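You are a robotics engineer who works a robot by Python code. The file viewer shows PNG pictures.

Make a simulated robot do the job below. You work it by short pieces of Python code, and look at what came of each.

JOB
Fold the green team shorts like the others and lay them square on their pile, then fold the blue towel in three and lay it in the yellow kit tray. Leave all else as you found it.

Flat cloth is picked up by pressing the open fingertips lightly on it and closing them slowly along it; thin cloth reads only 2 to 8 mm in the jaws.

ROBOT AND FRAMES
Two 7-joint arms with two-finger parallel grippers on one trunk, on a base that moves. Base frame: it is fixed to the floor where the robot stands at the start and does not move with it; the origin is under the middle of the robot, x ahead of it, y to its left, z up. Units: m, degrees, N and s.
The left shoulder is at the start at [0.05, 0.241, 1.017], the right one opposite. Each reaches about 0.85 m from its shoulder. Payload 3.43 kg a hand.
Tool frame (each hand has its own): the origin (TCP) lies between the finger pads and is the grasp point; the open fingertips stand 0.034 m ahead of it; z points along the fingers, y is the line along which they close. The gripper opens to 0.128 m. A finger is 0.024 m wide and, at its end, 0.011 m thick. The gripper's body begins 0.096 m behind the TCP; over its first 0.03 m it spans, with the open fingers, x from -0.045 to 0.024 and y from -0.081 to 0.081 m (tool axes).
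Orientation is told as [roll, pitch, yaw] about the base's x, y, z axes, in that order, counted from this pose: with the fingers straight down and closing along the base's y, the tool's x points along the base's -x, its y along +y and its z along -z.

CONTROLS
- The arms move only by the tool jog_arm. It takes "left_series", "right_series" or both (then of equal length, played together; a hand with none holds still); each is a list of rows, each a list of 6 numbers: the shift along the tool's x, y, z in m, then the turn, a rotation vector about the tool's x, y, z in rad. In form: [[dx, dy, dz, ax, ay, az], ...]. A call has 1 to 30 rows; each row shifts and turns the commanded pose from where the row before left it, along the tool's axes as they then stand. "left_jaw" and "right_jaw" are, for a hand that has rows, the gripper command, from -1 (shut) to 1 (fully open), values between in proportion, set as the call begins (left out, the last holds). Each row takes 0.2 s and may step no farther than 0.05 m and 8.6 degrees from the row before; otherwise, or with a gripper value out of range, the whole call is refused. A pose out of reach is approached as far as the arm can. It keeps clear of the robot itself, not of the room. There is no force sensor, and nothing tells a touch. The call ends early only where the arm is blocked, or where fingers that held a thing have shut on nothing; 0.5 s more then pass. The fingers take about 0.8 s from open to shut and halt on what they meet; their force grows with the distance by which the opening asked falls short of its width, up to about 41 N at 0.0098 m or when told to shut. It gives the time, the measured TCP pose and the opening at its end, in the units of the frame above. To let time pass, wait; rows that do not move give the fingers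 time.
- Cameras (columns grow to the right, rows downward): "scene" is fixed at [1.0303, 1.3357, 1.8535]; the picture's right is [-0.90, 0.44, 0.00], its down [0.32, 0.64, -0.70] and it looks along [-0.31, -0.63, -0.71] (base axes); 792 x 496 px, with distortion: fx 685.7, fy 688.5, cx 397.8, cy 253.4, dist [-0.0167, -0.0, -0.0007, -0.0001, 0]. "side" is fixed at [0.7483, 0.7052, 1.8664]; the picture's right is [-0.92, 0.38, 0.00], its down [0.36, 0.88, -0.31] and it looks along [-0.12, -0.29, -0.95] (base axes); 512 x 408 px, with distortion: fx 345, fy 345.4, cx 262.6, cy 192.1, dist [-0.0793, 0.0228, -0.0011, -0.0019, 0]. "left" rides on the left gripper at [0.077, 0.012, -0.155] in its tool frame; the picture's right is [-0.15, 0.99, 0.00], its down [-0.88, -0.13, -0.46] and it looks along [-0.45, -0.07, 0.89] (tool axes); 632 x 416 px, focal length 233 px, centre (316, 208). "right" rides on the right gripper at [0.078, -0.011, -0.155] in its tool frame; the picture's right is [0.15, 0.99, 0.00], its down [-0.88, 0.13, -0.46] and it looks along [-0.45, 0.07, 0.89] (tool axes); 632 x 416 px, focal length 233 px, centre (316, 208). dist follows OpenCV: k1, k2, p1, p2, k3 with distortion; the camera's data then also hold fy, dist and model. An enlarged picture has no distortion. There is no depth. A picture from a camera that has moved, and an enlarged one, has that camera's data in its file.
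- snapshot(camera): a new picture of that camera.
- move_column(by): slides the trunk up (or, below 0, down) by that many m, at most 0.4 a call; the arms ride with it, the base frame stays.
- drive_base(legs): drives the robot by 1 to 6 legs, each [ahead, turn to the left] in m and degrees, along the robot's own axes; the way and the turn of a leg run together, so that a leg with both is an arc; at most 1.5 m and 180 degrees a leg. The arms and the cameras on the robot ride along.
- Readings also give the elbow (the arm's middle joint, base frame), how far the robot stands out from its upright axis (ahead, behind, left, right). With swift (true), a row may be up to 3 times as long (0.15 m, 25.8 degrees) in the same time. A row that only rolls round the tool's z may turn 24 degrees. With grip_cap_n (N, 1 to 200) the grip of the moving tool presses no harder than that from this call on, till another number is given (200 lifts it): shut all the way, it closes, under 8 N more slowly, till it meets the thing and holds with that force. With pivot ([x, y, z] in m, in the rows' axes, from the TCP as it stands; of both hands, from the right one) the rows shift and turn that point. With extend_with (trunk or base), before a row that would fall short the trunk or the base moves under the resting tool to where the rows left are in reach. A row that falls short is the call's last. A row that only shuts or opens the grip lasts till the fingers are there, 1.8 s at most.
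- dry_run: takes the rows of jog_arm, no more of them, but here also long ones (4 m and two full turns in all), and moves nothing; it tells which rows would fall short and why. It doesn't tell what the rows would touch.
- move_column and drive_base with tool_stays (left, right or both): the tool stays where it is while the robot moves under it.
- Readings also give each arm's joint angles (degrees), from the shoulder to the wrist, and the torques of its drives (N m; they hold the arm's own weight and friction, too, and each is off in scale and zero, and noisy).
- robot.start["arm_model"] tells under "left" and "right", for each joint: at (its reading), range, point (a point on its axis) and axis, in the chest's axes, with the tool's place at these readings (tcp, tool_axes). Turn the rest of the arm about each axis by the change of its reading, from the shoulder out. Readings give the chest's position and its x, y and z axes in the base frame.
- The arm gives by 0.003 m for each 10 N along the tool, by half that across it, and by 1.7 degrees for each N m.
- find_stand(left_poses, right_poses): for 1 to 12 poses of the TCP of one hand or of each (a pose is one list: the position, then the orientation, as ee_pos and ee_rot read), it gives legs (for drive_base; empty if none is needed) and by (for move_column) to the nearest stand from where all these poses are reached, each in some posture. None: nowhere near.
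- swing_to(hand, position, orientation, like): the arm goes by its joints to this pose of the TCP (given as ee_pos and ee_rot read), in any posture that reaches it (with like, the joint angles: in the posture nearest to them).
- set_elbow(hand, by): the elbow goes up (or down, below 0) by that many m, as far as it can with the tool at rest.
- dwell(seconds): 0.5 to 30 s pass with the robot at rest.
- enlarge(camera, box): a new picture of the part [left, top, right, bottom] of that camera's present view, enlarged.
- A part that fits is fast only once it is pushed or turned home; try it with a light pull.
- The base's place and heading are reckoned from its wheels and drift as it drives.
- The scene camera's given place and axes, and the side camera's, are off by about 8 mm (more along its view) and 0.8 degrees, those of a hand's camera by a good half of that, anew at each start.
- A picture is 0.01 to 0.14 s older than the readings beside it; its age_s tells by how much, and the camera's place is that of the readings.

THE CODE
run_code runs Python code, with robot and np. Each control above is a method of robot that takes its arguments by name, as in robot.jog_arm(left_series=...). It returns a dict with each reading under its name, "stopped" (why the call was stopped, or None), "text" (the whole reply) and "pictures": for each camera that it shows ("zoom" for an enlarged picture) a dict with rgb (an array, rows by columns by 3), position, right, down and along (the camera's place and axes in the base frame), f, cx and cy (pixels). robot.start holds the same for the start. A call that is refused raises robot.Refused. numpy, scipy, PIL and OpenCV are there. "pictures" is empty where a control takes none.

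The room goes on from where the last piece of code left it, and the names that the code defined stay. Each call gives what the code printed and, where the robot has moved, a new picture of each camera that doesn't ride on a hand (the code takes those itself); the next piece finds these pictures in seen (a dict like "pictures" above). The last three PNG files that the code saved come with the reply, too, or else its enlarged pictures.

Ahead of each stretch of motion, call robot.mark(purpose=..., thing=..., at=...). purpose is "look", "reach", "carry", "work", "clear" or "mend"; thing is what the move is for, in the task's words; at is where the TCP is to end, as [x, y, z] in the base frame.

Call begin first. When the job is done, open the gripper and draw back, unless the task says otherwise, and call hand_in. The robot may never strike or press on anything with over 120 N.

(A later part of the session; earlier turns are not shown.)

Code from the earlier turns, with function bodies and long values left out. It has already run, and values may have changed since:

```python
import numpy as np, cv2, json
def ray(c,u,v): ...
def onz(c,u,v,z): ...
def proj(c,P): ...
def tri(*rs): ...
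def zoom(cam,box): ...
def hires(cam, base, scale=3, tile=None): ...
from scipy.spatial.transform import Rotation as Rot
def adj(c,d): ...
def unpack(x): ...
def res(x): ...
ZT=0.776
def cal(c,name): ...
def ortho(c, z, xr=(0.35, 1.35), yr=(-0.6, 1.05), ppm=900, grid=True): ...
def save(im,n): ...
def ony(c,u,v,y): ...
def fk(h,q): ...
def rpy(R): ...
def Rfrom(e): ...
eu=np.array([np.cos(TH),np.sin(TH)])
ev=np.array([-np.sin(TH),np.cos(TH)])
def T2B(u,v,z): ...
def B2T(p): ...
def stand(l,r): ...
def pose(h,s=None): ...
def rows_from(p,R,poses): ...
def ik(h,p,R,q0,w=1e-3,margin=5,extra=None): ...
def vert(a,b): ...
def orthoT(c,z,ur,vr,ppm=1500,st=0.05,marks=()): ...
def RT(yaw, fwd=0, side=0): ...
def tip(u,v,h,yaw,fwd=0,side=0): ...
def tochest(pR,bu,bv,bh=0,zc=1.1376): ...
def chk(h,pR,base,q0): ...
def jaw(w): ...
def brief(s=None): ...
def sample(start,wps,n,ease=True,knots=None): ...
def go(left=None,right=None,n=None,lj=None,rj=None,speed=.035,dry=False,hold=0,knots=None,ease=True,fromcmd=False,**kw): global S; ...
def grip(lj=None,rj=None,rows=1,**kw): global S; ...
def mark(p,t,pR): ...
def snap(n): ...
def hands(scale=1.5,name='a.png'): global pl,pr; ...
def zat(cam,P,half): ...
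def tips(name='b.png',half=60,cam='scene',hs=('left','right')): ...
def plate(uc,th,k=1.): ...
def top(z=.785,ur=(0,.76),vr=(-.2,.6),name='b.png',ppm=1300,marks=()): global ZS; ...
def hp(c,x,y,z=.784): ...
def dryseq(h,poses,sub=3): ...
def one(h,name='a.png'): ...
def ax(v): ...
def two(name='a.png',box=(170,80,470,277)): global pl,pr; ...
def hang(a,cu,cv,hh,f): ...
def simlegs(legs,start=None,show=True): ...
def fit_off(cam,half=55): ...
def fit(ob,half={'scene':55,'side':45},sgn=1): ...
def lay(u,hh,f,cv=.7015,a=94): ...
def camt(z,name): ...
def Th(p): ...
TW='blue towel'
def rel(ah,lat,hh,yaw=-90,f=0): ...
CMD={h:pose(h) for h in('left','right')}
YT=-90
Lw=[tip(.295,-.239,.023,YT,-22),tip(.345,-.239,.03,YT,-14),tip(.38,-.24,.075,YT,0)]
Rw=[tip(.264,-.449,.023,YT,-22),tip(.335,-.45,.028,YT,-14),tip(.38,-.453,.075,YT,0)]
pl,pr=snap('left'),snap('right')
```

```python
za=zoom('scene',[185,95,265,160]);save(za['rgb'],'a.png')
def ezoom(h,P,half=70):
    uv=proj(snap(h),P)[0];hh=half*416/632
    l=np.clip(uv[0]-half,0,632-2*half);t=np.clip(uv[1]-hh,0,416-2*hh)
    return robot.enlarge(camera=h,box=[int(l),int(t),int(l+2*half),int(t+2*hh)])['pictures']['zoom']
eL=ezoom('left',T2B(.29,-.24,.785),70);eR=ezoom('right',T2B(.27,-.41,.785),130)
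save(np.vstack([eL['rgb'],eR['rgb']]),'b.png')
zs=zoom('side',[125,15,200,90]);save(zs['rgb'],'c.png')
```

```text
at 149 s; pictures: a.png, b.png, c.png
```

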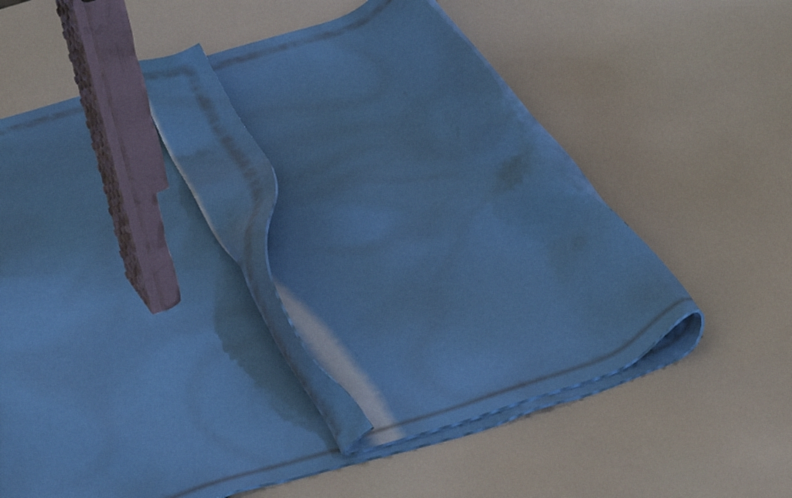

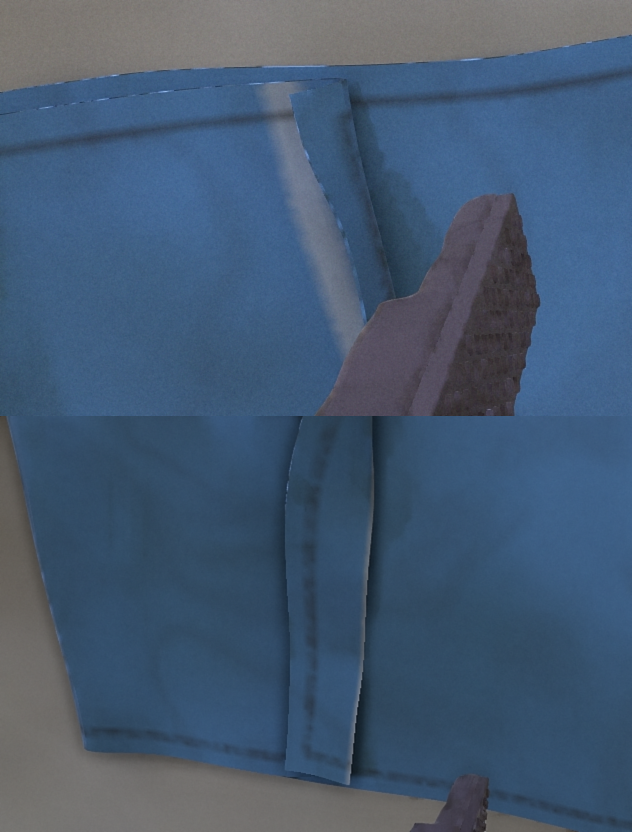

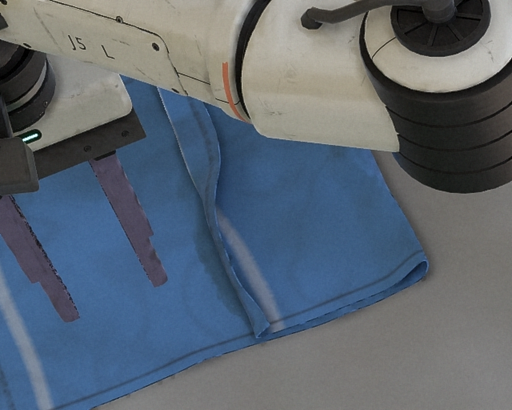

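```python
# refit drift from the towel's corners (camera frame vs hand cameras)
def mkc2t(du,dv,th,about):
    c=T2B(*about,0);Rz=Rot.from_euler('z',th,degrees=True).as_matrix();d=np.r_[du*eu+dv*ev,0]
    return lambda P:Rz@(np.asarray(P)-c)+c+d
cza=cal(za,'scene');czs=cal(zs,'side')
for n,a,b in(('left margin corner',(373,428),(267,328)),('left crease',(343,455),(262,338)),('mid edge',(277,190),(222,160)),('fold corner',(702,325),(428,266))):
    p,e=tri(ray(cza,*a),ray(czs,*b));print(n,Th(p),np.round(e,4))
c2t=mkc2t(.004,-.026,-.5,(.3,-.45))
cz=camt(za,'scene')
for n,a,b in(('right margin corner',(198,44),(286,355)),):
    p,e=tri(ray(cz,*a),ray(eR,*b));print(n,Th(p),np.round(e,4))
print([Th(onz(eR,286,355,ZT+h)) for h in(.01,.015,.02)],[Th(onz(eR,350,368,ZT+h)) for h in(.01,)],Th(onz(eR,287,280,ZT+.015)),Th(onz(eR,356,280,ZT+.01)))
print('left',[Th(onz(eL,291,96,ZT+h)) for h in(.01,.015,.02)],Th(onz(eL,347,80,ZT+.008)),Th(onz(eL,325,200,ZT+.015)),Th(onz(eL,371,200,ZT+.008)))
```

```text
left margin corner [ 0.286 -0.186  0.015] [0.001 0.001]
left crease [ 0.294 -0.192  0.002] [0.0016 0.0016]
mid edge [ 0.265 -0.334  0.018] [0.0003 0.0003]
fold corner [ 0.165 -0.188  0.012] [0.0001 0.0001]
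right margin corner [ 0.257 -0.475  0.014] [0.0023 0.0023]
[array([ 0.253, -0.477,  0.01 ]), array([ 0.255, -0.475,  0.015]), array([ 0.258, -0.473,  0.02 ])] [array([ 0.283, -0.479,  0.01 ])] [ 0.258 -0.44   0.015] [ 0.286 -0.437  0.01 ]
left [array([ 0.292, -0.211,  0.01 ]), array([ 0.294, -0.21 ,  0.015]), array([ 0.296, -0.209,  0.02 ])] [ 0.306 -0.209  0.008] [ 0.295 -0.236  0.015] [ 0.304 -0.24   0.008]
at 149 s; pictures: none, as the robot has not moved
```

```python
def nf(u,v,hh): return tip(u+.026,v,hh,YT)
Lw=[nf(.29,-.238,.045),nf(.278,-.238,.02),nf(.278,-.238,.011)];Rw=[nf(.262,-.446,.05),nf(.24,-.446,.024),nf(.24,-.446,.011)]
mark('mend',TW,Rw[-1])
go(left=Lw,right=Rw,n=8,fromcmd=True,knots=[0,.45,.78,1])
Lw=[nf(.293,-.238,.011),nf(.304,-.238,.0135),nf(.318,-.238,.013),nf(.345,-.238,.012),nf(.365,-.238,.045)]
Rw=[nf(.256,-.446,.011),nf(.278,-.446,.0165),nf(.30,-.446,.015),nf(.335,-.446,.012),nf(.365,-.45,.045)]
mark('mend',TW,Rw[-1])
go(left=Lw,right=Rw,n=12,fromcmd=True,knots=[0,.17,.38,.56,.78,1])
za=zoom('scene',[150,85,275,170]);save(za['rgb'],'b.png')
pl,pr=snap('left'),snap('right')
save(np.hstack([orthoT(pl,.783,(0.1,.55),(-.6,-.15),1400),orthoT(pr,.783,(0.1,.55),(-.6,-.15),1400)]),'a.png')
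```

```text
rows 8
t 151.3 stopped None base [-0.203 -0.286] -1.7 chest z 1.1323
  left tip [ 0.3045 -0.238   0.0107] rot [-0.1, 0.1, -85.9] w 0.0516 q [84.4, 18.2, -95.6, 79.6, 86.1, -82.0, -26.4] tq [13.96, -1.0, 6.09, 0.54, -0.08, 0.0, 0.06]
  right tip [ 0.2662 -0.4463  0.0109] rot [0.0, -0.1, -85.6] w 0.0521 q [92.2, 31.9, -106.7, 94.8, -89.4, 74.5, -29.5] tq [14.83, 0.56, 4.88, 1.38, 0.29, -0.03, -0.09]
rows 12
t 154.2 stopped None base [-0.203 -0.286] -1.7 chest z 1.1356
  left tip [ 0.3905 -0.2386  0.0452] rot [-0.1, 0.1, -86.0] w 0.0516 q [86.4, 6.8, -92.6, 49.6, 89.3, -85.6, -45.5] tq [16.33, -0.8, 4.61, -0.03, -0.1, -0.05, 0.01]
  right tip [ 0.3911 -0.4498  0.0453] rot [-0.1, 0.0, -85.6] w 0.0521 q [90.7, 16.0, -101.6, 54.6, -82.8, 81.2, -54.1] tq [18.12, 1.26, 3.62, 0.98, 0.21, -0.09, 0.02]
at 154 s; pictures: scene, side, b.png, a.png
```

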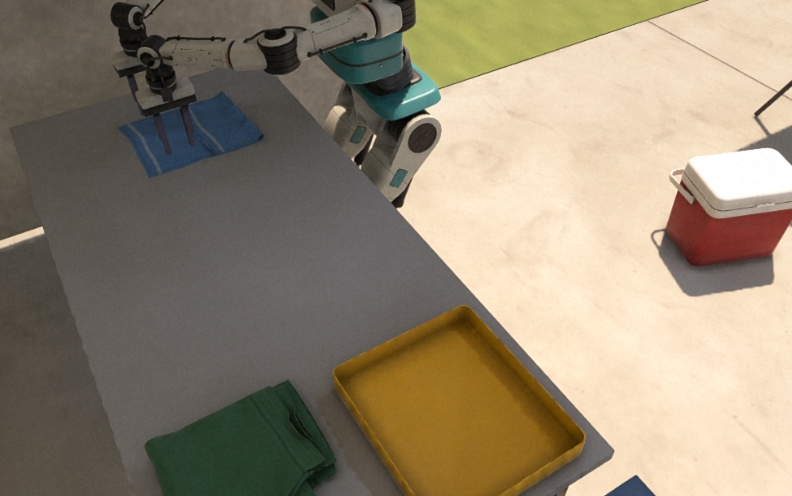

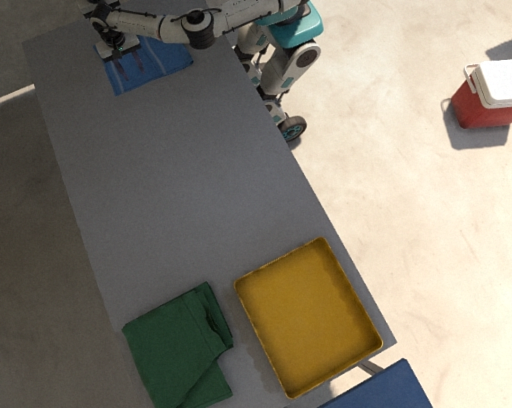

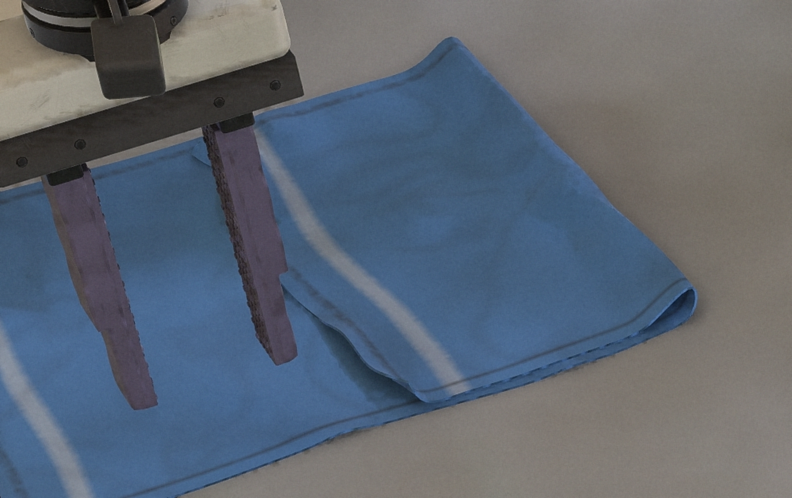

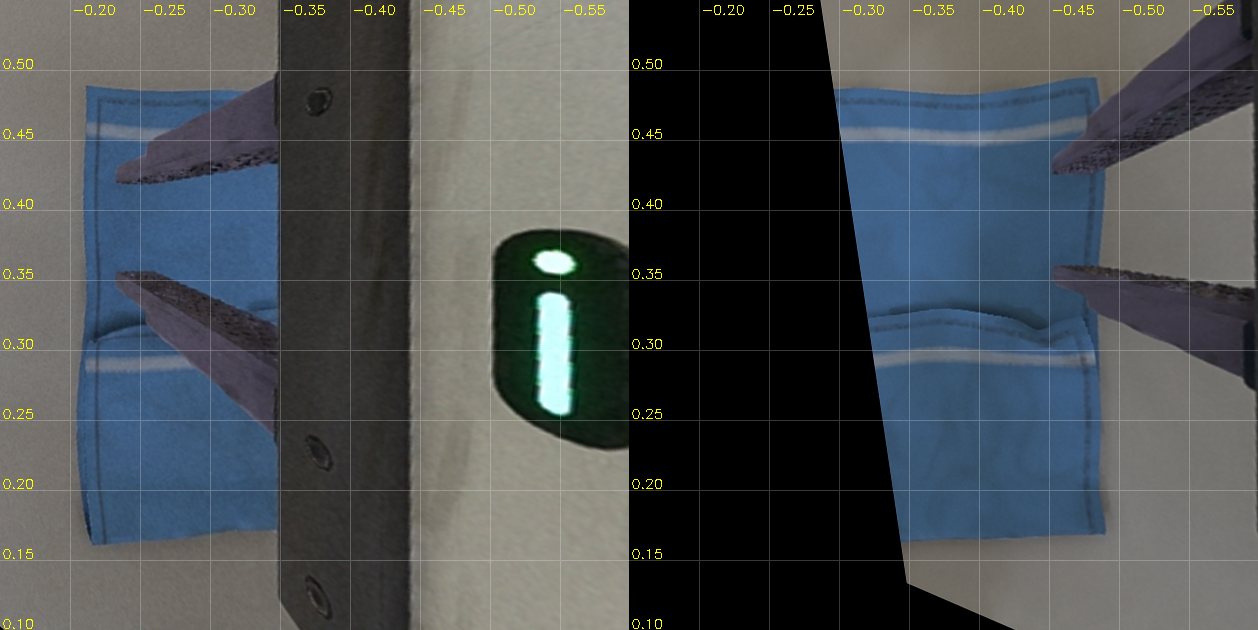

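```python
mark('reach',TW,tip(.46,-.24,0,YT))
S=robot.drive_base(legs=[[.06,0]]);brief()
pl,pr=snap('left'),snap('right')
save(np.hstack([orthoT(pl,.782,(0.28,.55),(-.35,-.15),2600),orthoT(pr,.782,(0.28,.55),(-.55,-.35),2600)]),'a.png')
```

```text
t 155.4 stopped None base [-0.141 -0.288] -1.8 chest z 1.1356
  left tip [ 0.4507 -0.2402  0.0448] rot [-0.1, 0.1, -85.9] w 0.0516 q [86.4, 6.7, -92.6, 49.4, 89.2, -85.6, -45.6] tq [16.11, -0.27, 4.61, 0.02, -0.01, -0.06, 0.0]
  right tip [ 0.4509 -0.4516  0.0447] rot [0.0, -0.1, -85.6] w 0.0521 q [90.7, 16.1, -101.6, 54.7, -82.9, 81.1, -53.9] tq [17.71, 0.99, 3.78, 0.66, 0.32, 0.04, -0.12]
at 155 s; pictures: scene, side, a.png
```

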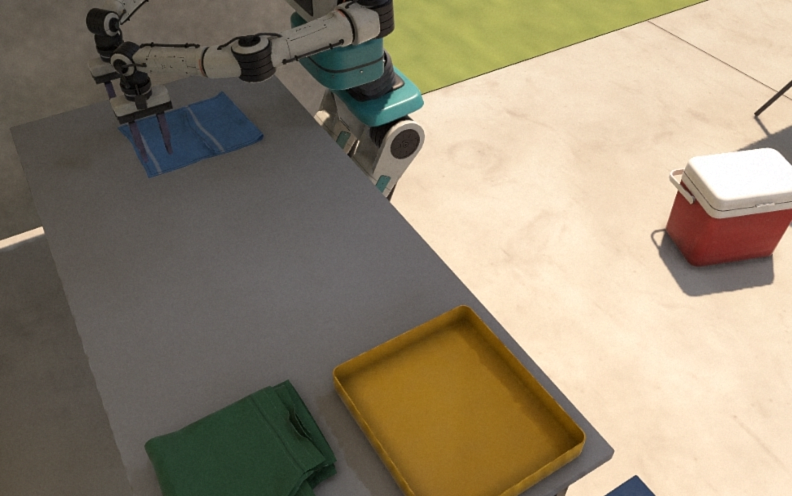

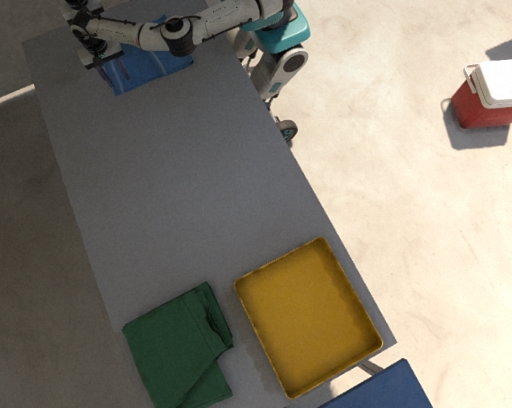

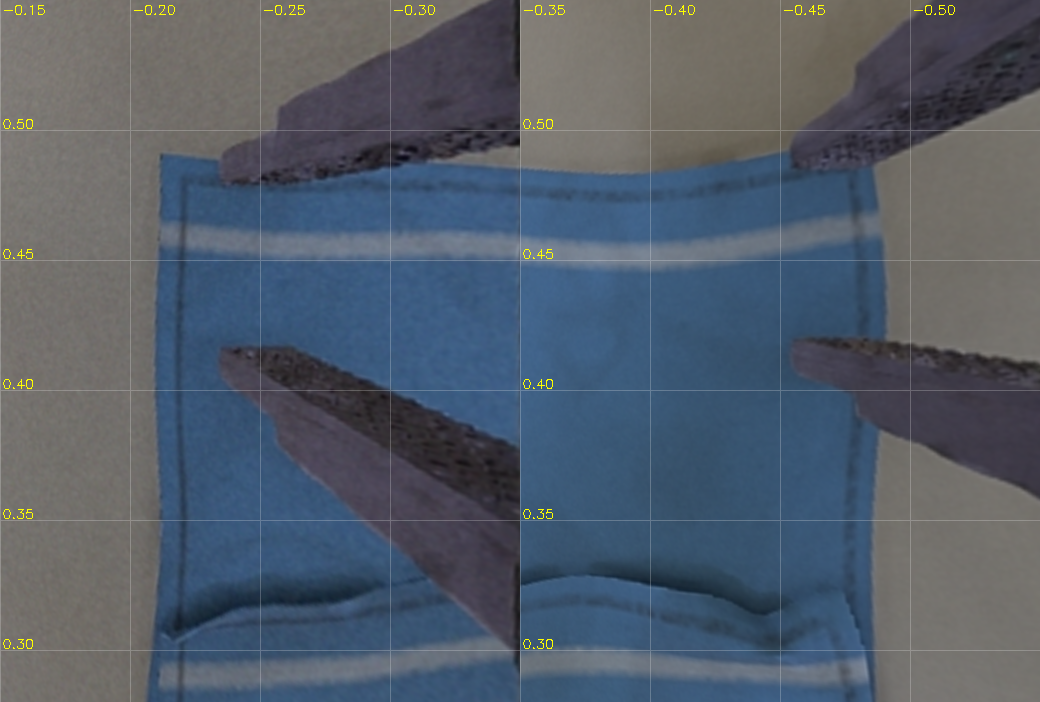

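```python
tl=tip(.459,-.240,0.0,YT);tr=tip(.461,-.457,0.0,YT)
mark('reach',TW,tl)
if go(left=[tip(.459,-.24,.018,YT),tl],right=[tip(.461,-.457,.018,YT),tr],n=5,knots=[0,.5,1]):
    two('c.png')
    mark('work',TW,tl)
    rows=[[0.]*6]*6
    S=robot.jog_arm(left_series=rows,right_series=rows,left_jaw=-1,right_jaw=-1,grip_cap_n=22);brief()
two();save(zoom('scene',[100,90,240,190])['rgb'],'b.png')
```

```text
rows 5
t 156.7 stopped None base [-0.141 -0.288] -1.8 chest z 1.1361
  left tip [ 0.459  -0.2402  0.0059] rot [0.1, 0.1, -85.9] w 0.0516 q [82.2, 3.5, -92.8, 42.0, 87.2, -82.2, -49.4] tq [10.29, -0.59, 2.31, 0.41, -0.09, 0.6, 0.07]
  right tip [ 0.4612 -0.4567  0.0057] rot [0.2, -0.1, -85.6] w 0.0521 q [86.2, 13.2, -102.2, 47.3, -83.9, 77.9, -58.1] tq [13.51, -0.2, 1.51, 1.05, 0.39, -0.12, -0.1]
t 160.3 stopped None base [-0.141 -0.288] -1.8 chest z 1.1356
  left tip [ 0.4601 -0.2407  0.006 ] rot [0.4, 0.2, -85.7] w 0.0028 q [82.3, 3.5, -92.7, 42.2, 86.8, -82.1, -49.1] tq [10.47, -0.41, 2.04, 0.23, 0.04, -0.13, 0.02]
  right tip [ 0.4612 -0.4564  0.0057] rot [0.2, 0.3, -85.8] w 0.0024 q [86.2, 13.6, -102.0, 47.7, -83.8, 77.7, -57.9] tq [13.55, 0.64, 1.13, 1.01, 0.29, 0.0, -0.09]
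at 160 s; pictures: scene, side, c.png, a.png, b.png
```

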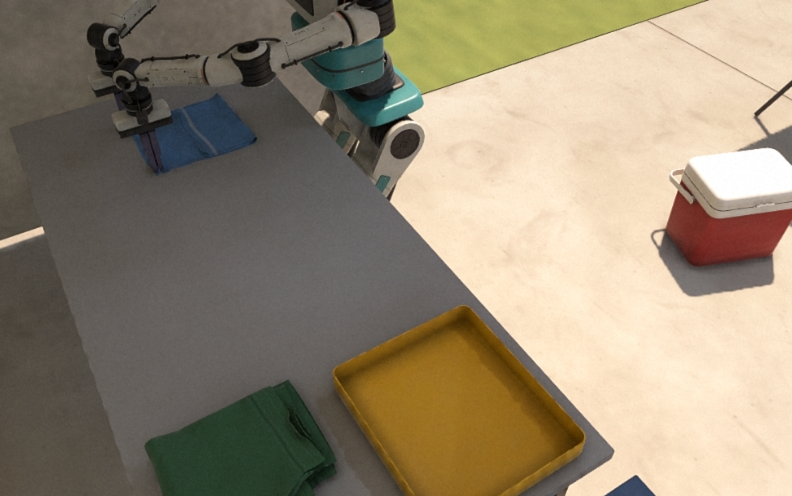

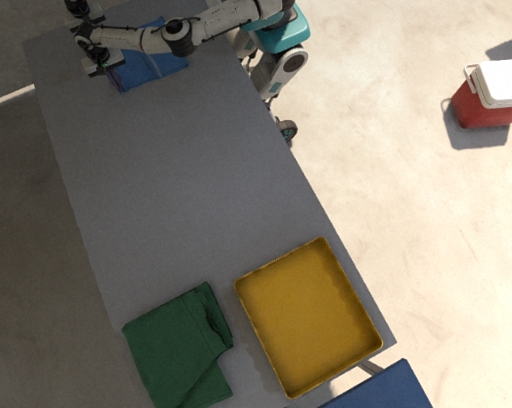

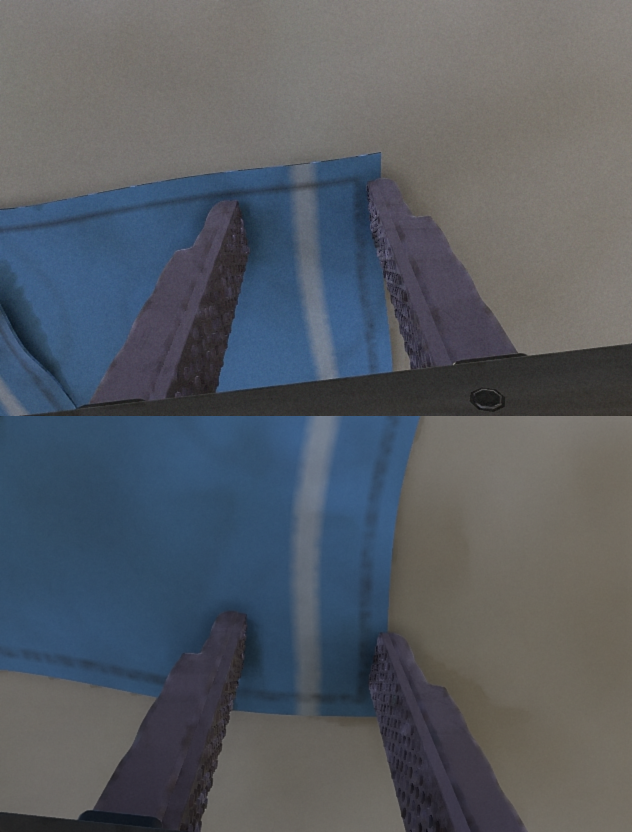

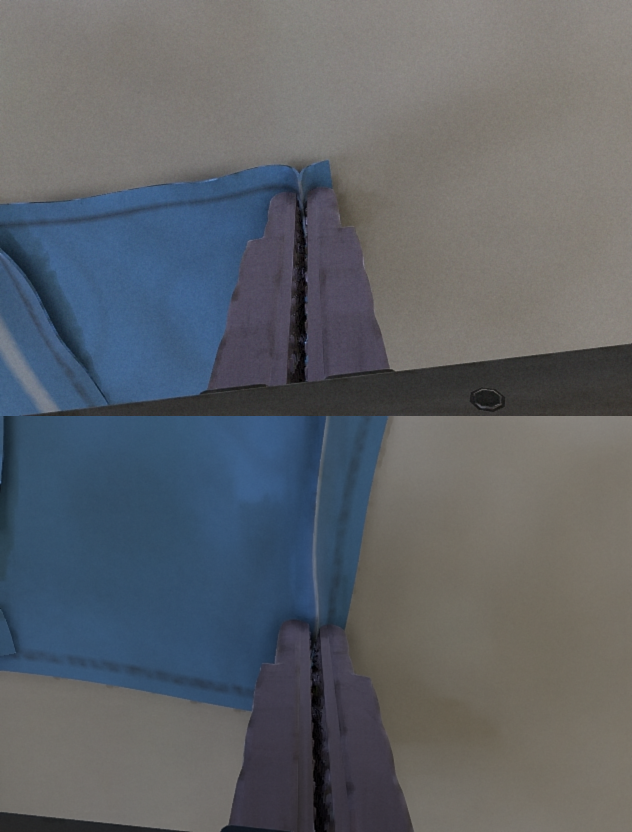

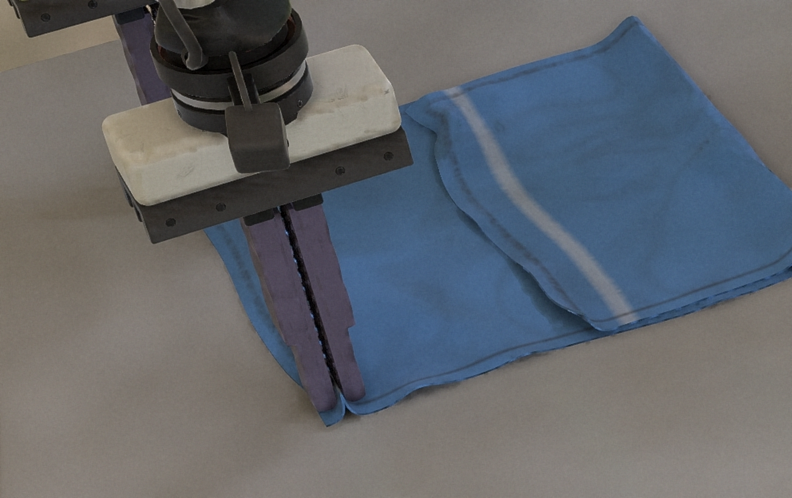

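```python
Lw=[tip(.442,-.240,.048,YT),tip(.378,-.240,.092,YT,3),tip(.302,-.240,.08,YT,10),tip(.248,-.240,.029,YT,14)]
Rw=[tip(.443,-.456,.048,YT),tip(.379,-.456,.092,YT,3),tip(.303,-.456,.08,YT,10),tip(.249,-.456,.029,YT,14)]
mark('work',TW,Lw[-1])
go(left=Lw,right=Rw,n=14,fromcmd=True)
pl,pr=snap('left'),snap('right')
save(np.hstack([orthoT(pl,.787,(0.12,.42),(-.35,-.15),2600),orthoT(pr,.787,(0.12,.42),(-.55,-.35),2600)]),'a.png')
save(zoom('scene',[160,80,290,175])['rgb'],'b.png')
```

```text
rows 14
t 163.6 stopped None base [-0.141 -0.288] -1.8 chest z 1.1338
  left tip [ 0.2476 -0.2404  0.0297] rot [13.7, 0.1, -85.5] w 0.0026 q [86.9, 25.5, -100.1, 120.9, 67.9, -83.9, 10.0] tq [10.69, -0.11, 6.05, 0.61, -0.2, -0.15, -0.03]
  right tip [ 0.2489 -0.456   0.0294] rot [13.9, 0.2, -85.6] w 0.0024 q [95.5, 43.6, -110.3, 128.2, -111.6, 73.2, -3.1] tq [11.72, 0.79, 4.47, 2.08, 0.1, 0.02, -0.12]
at 164 s; pictures: scene, side, a.png, b.png
```

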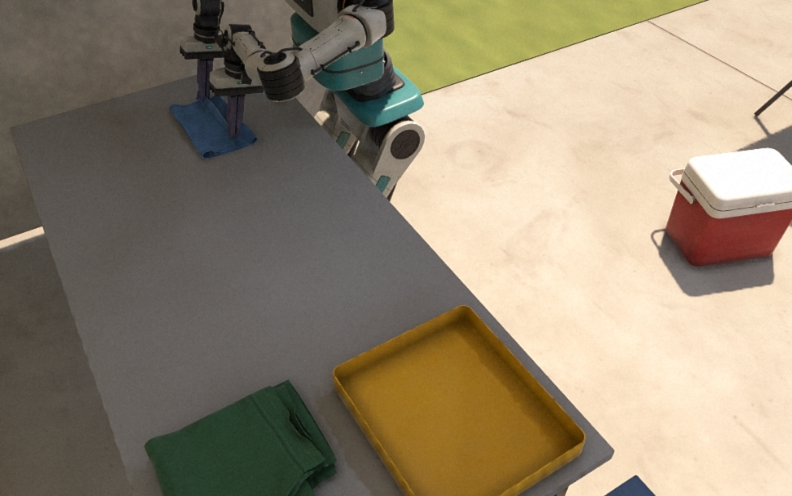

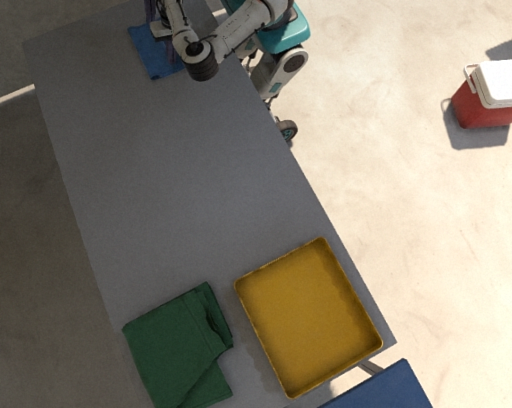

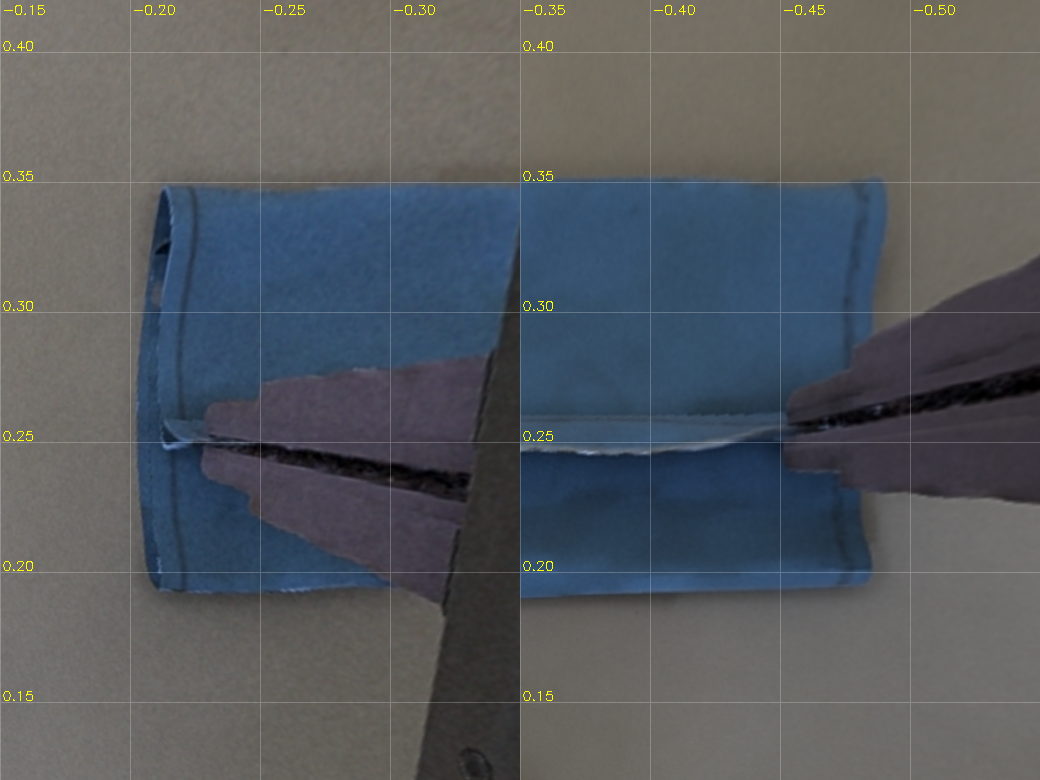

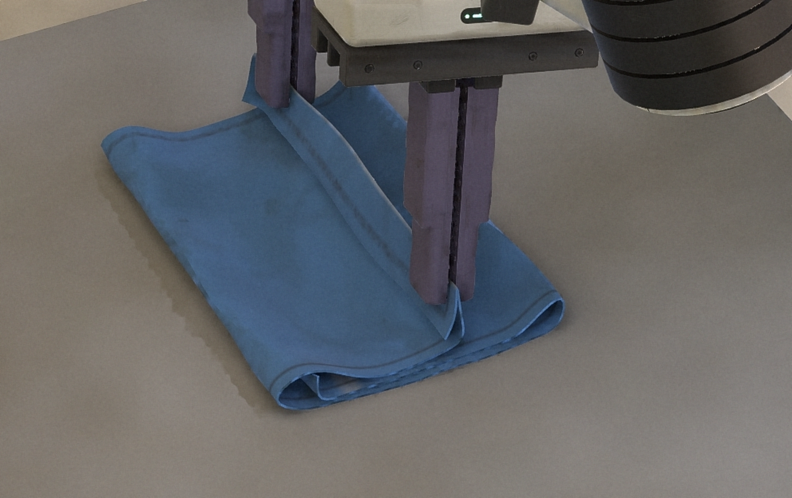

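```python
tl=tip(.226,-.240,.036,YT,0);tr=tip(.227,-.456,.036,YT,0)
mark('clear',TW,tl)
go(left=[tip(.248,-.24,.031,YT,12),tip(.245,-.24,.034,YT,6),tl],right=[tip(.249,-.456,.031,YT,12),tip(.246,-.456,.034,YT,6),tr],n=7,fromcmd=True,knots=[0,.3,.6,1],lj=jaw(.105),rj=jaw(.105))
pl,pr=snap('left'),snap('right')
save(np.hstack([orthoT(pl,.792,(0.12,.42),(-.35,-.15),2600),orthoT(pr,.792,(0.12,.42),(-.55,-.35),2600)]),'a.png')
za=zoom('scene',[160,80,290,175]);save(za['rgb'],'b.png')
```

```text
rows 7
t 165.9 stopped None base [-0.141 -0.288] -1.8 chest z 1.1338
  left tip [ 0.2259 -0.2397  0.0365] rot [0.0, 0.0, -85.6] w 0.1045 q [86.0, 26.2, -95.5, 113.7, 83.7, -84.8, -0.2] tq [11.73, -0.9, 6.05, 0.33, -0.01, -0.08, 0.05]
  right tip [ 0.2273 -0.4557  0.0364] rot [0.1, -0.1, -85.5] w 0.1051 q [95.9, 41.8, -106.9, 119.8, -92.7, 76.6, -14.4] tq [12.0, -0.2, 4.68, 1.46, 0.31, 0.02, -0.15]
at 166 s; pictures: scene, side, a.png, b.png
```

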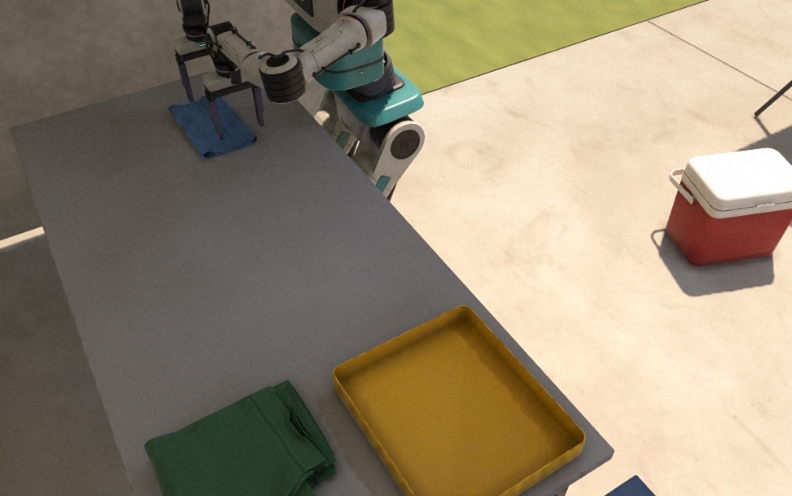

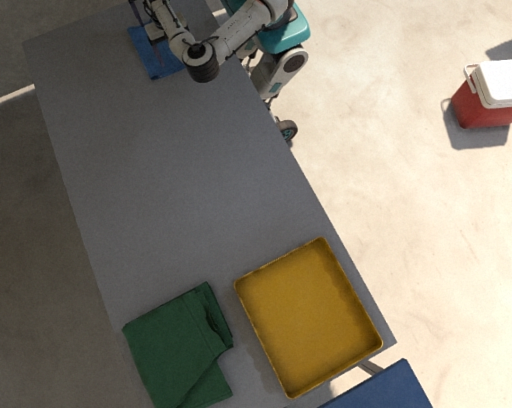

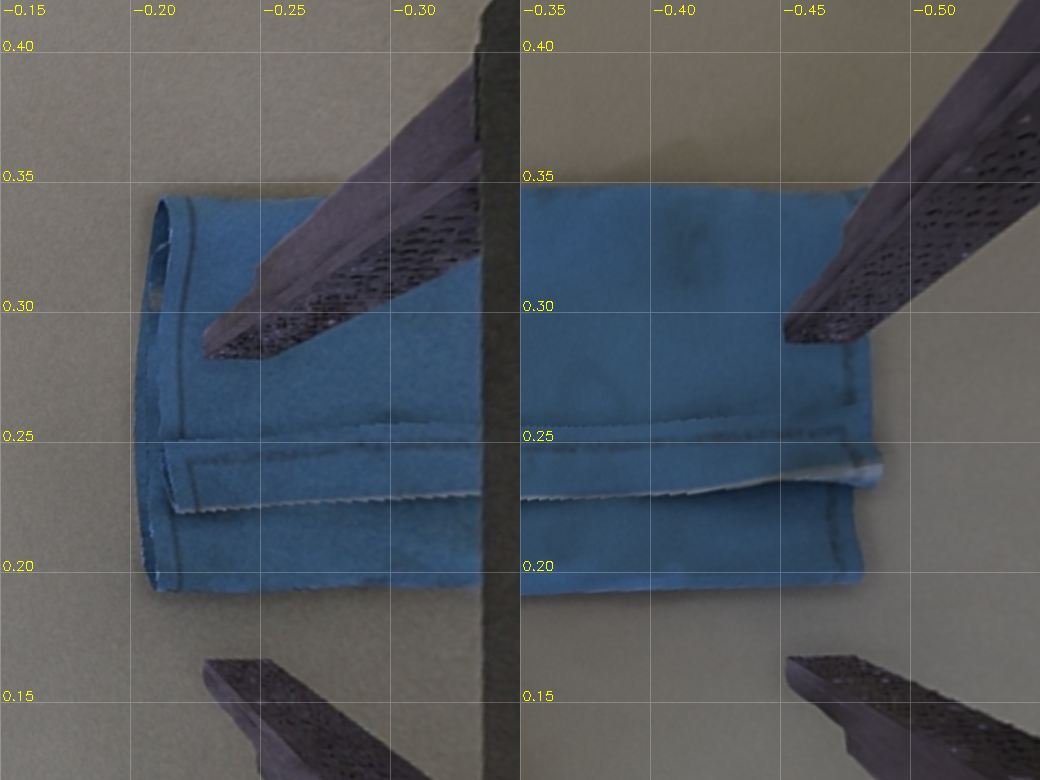

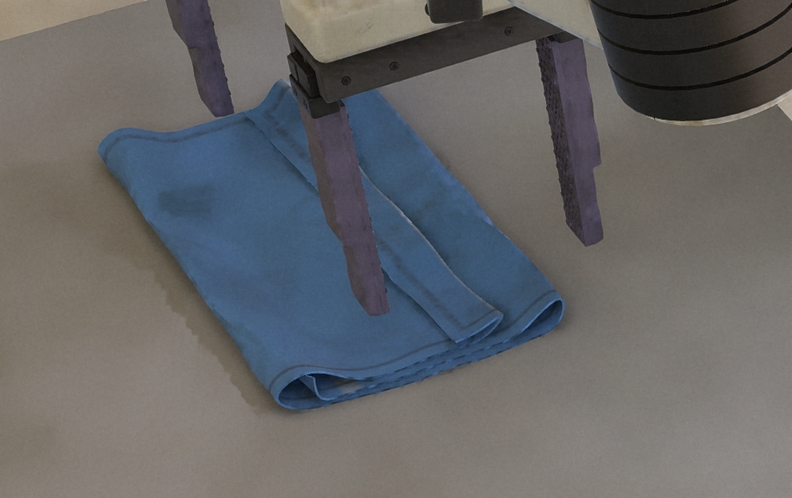

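```python
za=zoom('scene',[200,125,262,164]);save(za['rgb'],'a.png')
zb=zoom('scene',[180,92,242,131]);save(zb['rgb'],'c.png')
eL=ezoom('left',T2B(.245,-.25,.792),55);eR=ezoom('right',T2B(.25,-.42,.792),90)
save(np.vstack([eL['rgb'],eR['rgb']]),'b.png')
```

```text
at 166 s; pictures: a.png, c.png, b.png
```

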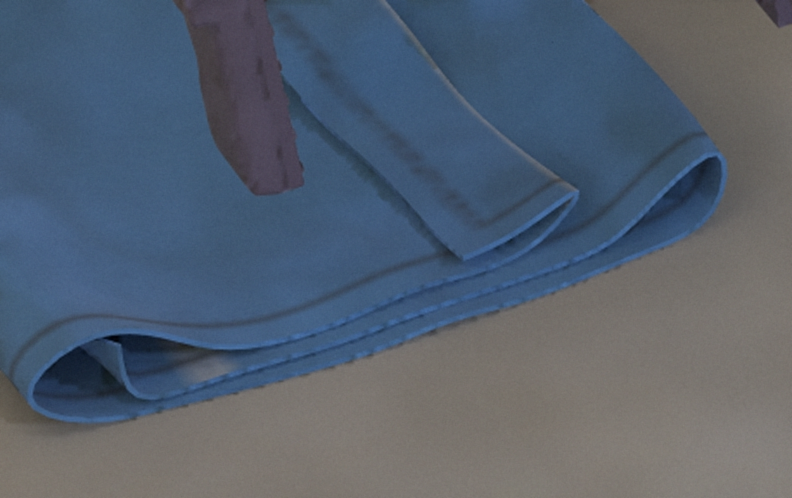

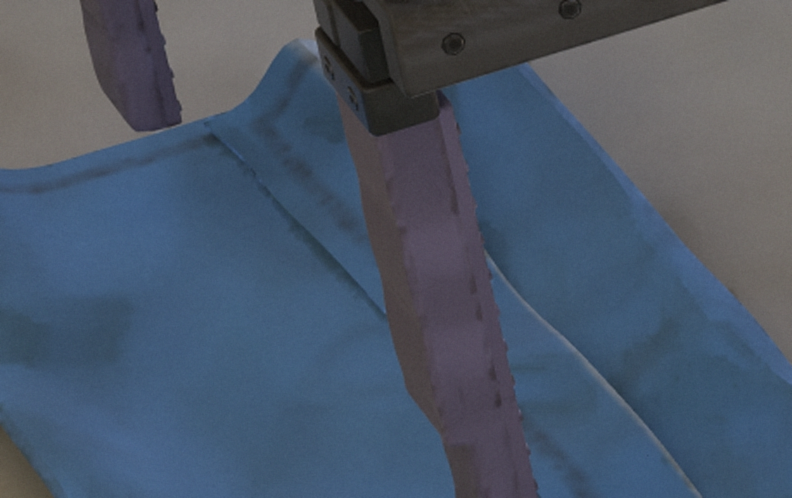

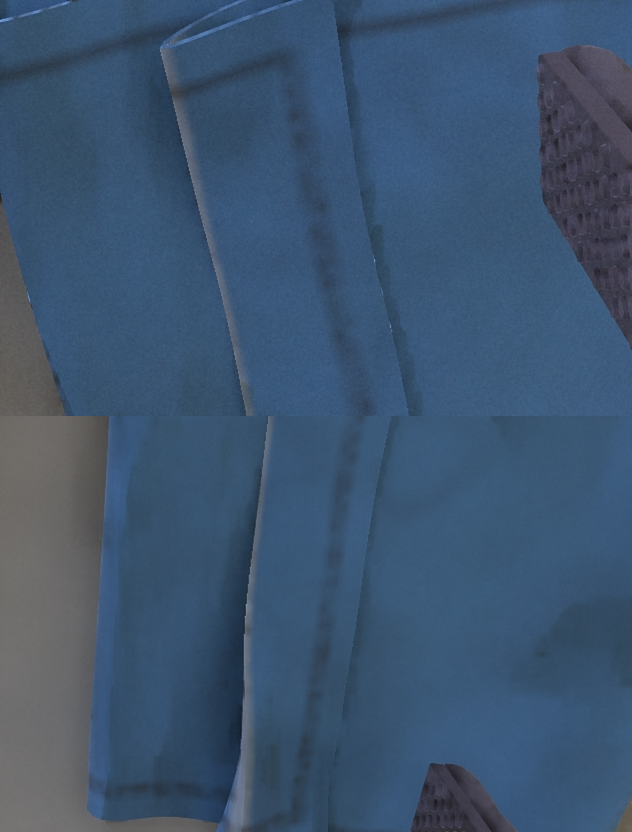

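```python
print(Th(onz(eL,347,100,ZT+.012)),Th(onz(eL,375,260,ZT+.012)),Th(onz(eR,346,280,ZT+.012)),Th(onz(eR,335,360,ZT+.012)))
Lw=[tip(.26,-.246,.046,YT,-1.5),tip(.276,-.25,.036,YT,-1.5),tip(.276,-.25,.018,YT,-1.5),tip(.276,-.25,.005,YT,-1.5)]
Rw=[tip(.265,-.448,.048,YT,-1.5),tip(.284,-.442,.036,YT,-1.5),tip(.284,-.442,.018,YT,-1.5),tip(.284,-.442,.005,YT,-1.5)]
mark('mend',TW,Lw[-1])
go(left=Lw,right=Rw,n=12,fromcmd=True,knots=[0,.33,.62,.82,1],lj=jaw(.016),rj=jaw(.016),grip_cap_n=200)
two(box=(240,120,390,219));save(zoom('scene',[175,105,265,165])['rgb'],'b.png')
```

```text
[ 0.252 -0.233  0.012] [ 0.254 -0.263  0.012] [ 0.262 -0.438  0.012] [ 0.264 -0.461  0.012]
rows 12
t 168.4 stopped None base [-0.141 -0.288] -1.8 chest z 1.1408
  left tip [ 0.2761 -0.2497  0.0077] rot [-1.4, -0.1, -85.6] w 0.0164 q [83.0, 22.2, -97.4, 98.8, 83.4, -81.3, -10.6] tq [10.62, -1.25, 4.91, 0.36, -0.11, 0.28, 0.06]
  right tip [ 0.2844 -0.4423  0.0075] rot [-1.3, 0.0, -85.5] w 0.0156 q [90.5, 34.2, -106.7, 102.8, -92.0, 74.4, -23.4] tq [12.33, 0.15, 3.52, 1.22, 0.22, -0.2, -0.09]
at 168 s; pictures: scene, side, a.png, b.png
```

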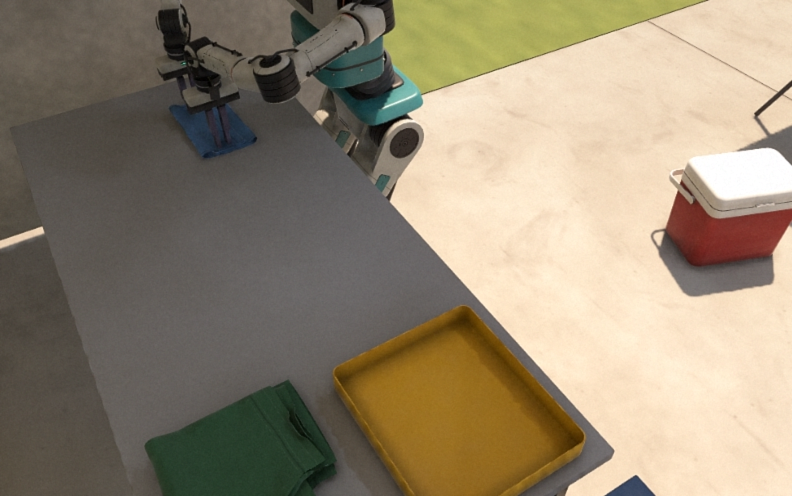

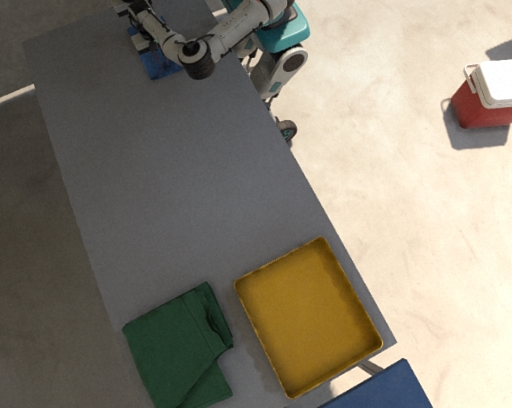

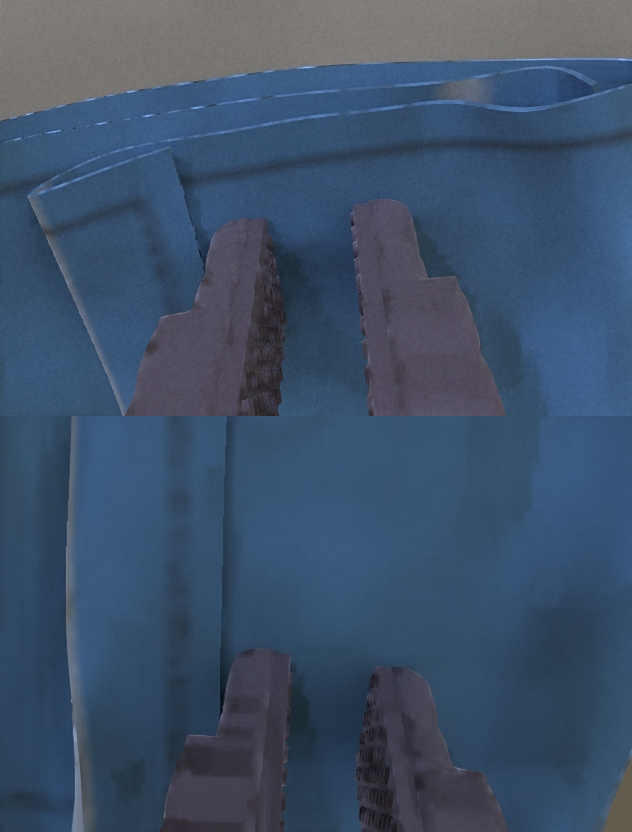

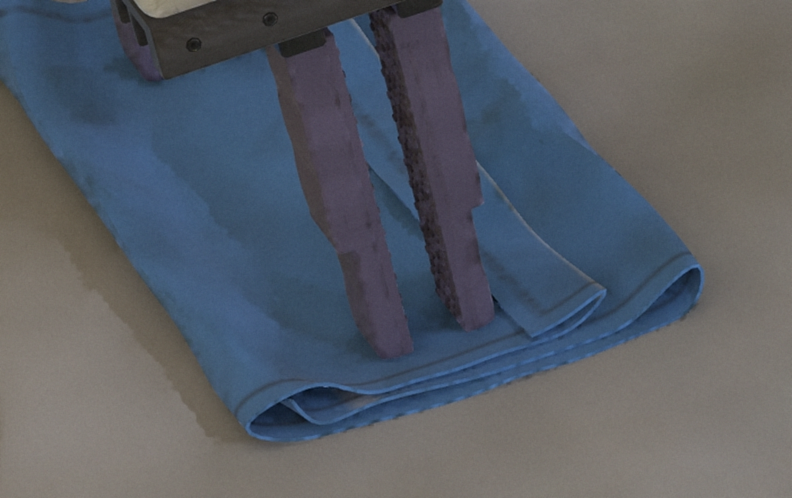

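```python
grip(lj=jaw(.029),rj=jaw(.029),rows=1)
two(box=(220,110,400,228));save(zoom('scene',[175,105,265,165])['rgb'],'b.png')
```

```text
t 173.6 stopped None base [-0.141 -0.288] -1.8 chest z 1.1407
  left tip [ 0.276  -0.25    0.0078] rot [-1.1, 0.0, -85.6] w 0.0293 q [83.1, 22.1, -97.5, 99.0, 83.1, -81.3, -10.3] tq [11.3, -0.37, 5.03, 0.35, -0.17, 0.08, 0.0]
  right tip [ 0.284  -0.4418  0.0075] rot [-1.1, 0.0, -85.5] w 0.0284 q [90.5, 34.1, -106.7, 103.0, -92.3, 74.4, -23.1] tq [12.35, 0.45, 3.56, 1.35, 0.09, -0.17, -0.1]
at 174 s; pictures: scene, side, a.png, b.png
```

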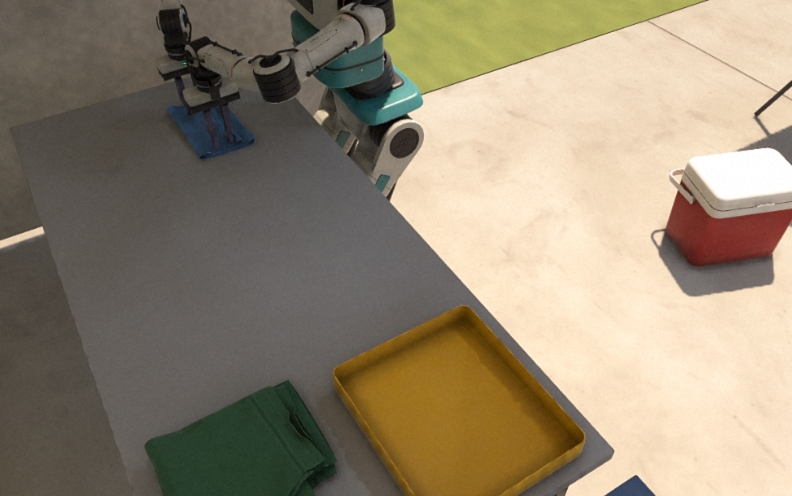

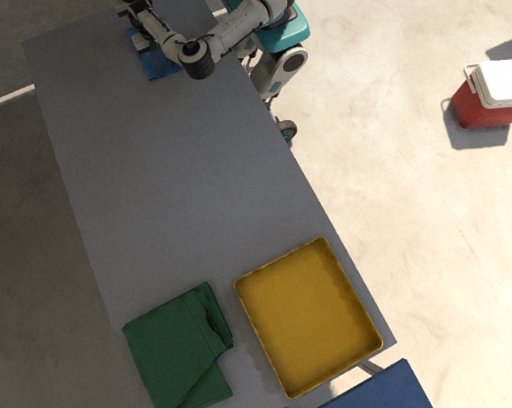

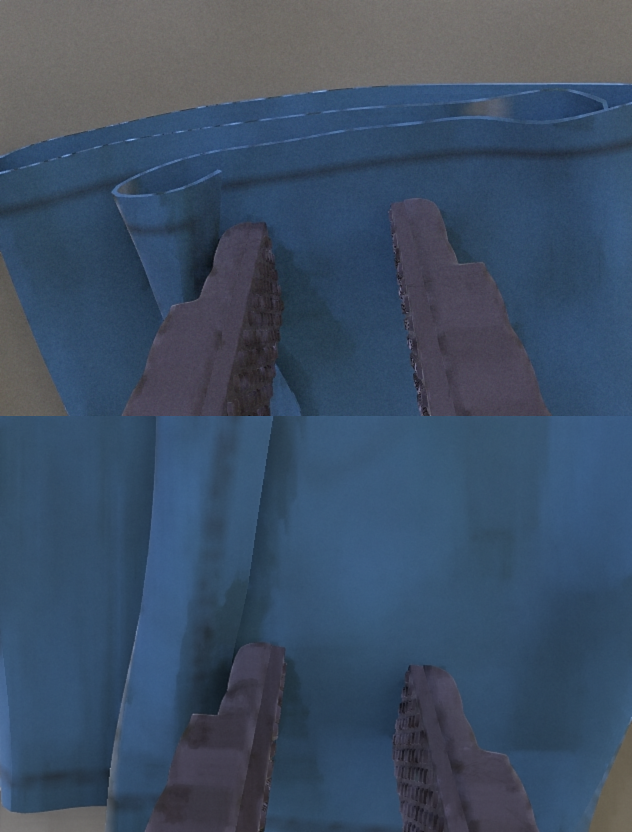

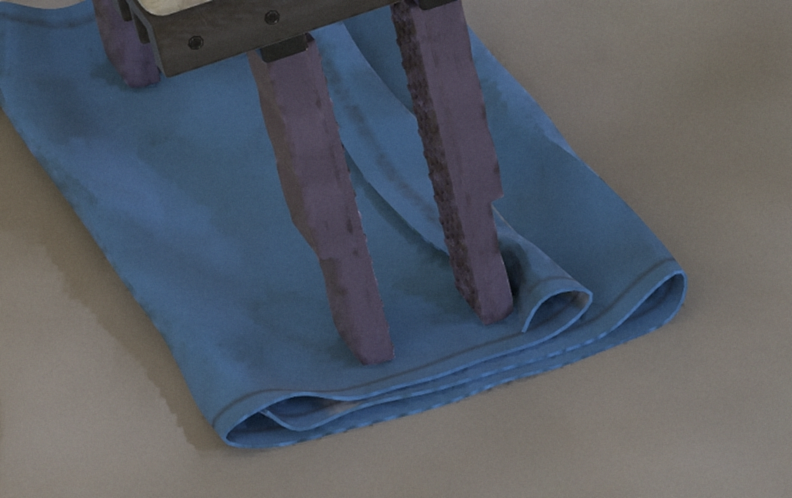

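```python
def piv(h,deg):
    p,R=CMD[h];w=S[h+'_width']/2+.010;c=p+R@np.array([0,w,.034])
    Q=Rot.from_rotvec(np.r_[ev,0]*np.radians(deg)).as_matrix()
    return c+Q@(p-c),Q@R
a,b=piv('left',15),piv('right',15)
print(B2T(a[0]+a[1]@np.array([0,-.025,.034])),B2T(a[0]+a[1]@np.array([0,.025,.034])))
go(left=[piv('left',7.5),a],right=[piv('right',7.5),b],n=4,fromcmd=True)
two(box=(220,110,400,228));save(zoom('scene',[175,105,265,165])['rgb'],'b.png')
```

```text
[ 0.25303615 -0.25        0.7944561 ] [ 0.30097714 -0.25        0.78025533]
rows 4
t 174.8 stopped None base [-0.141 -0.288] -1.8 chest z 1.1407
  left tip [ 0.2771 -0.2502  0.0143] rot [-16.3, 0.2, -85.5] w 0.0292 q [80.9, 17.3, -93.7, 80.6, 97.3, -89.3, -24.9] tq [11.27, -1.02, 4.4, 0.42, 0.03, 0.35, -0.03]
  right tip [ 0.2851 -0.4417  0.014 ] rot [-16.2, -0.1, -85.6] w 0.0284 q [87.9, 27.3, -103.8, 84.0, -77.0, 84.9, -37.4] tq [13.1, 0.17, 3.18, 1.83, 0.34, -0.18, -0.06]
at 175 s; pictures: scene, side, a.png, b.png
```

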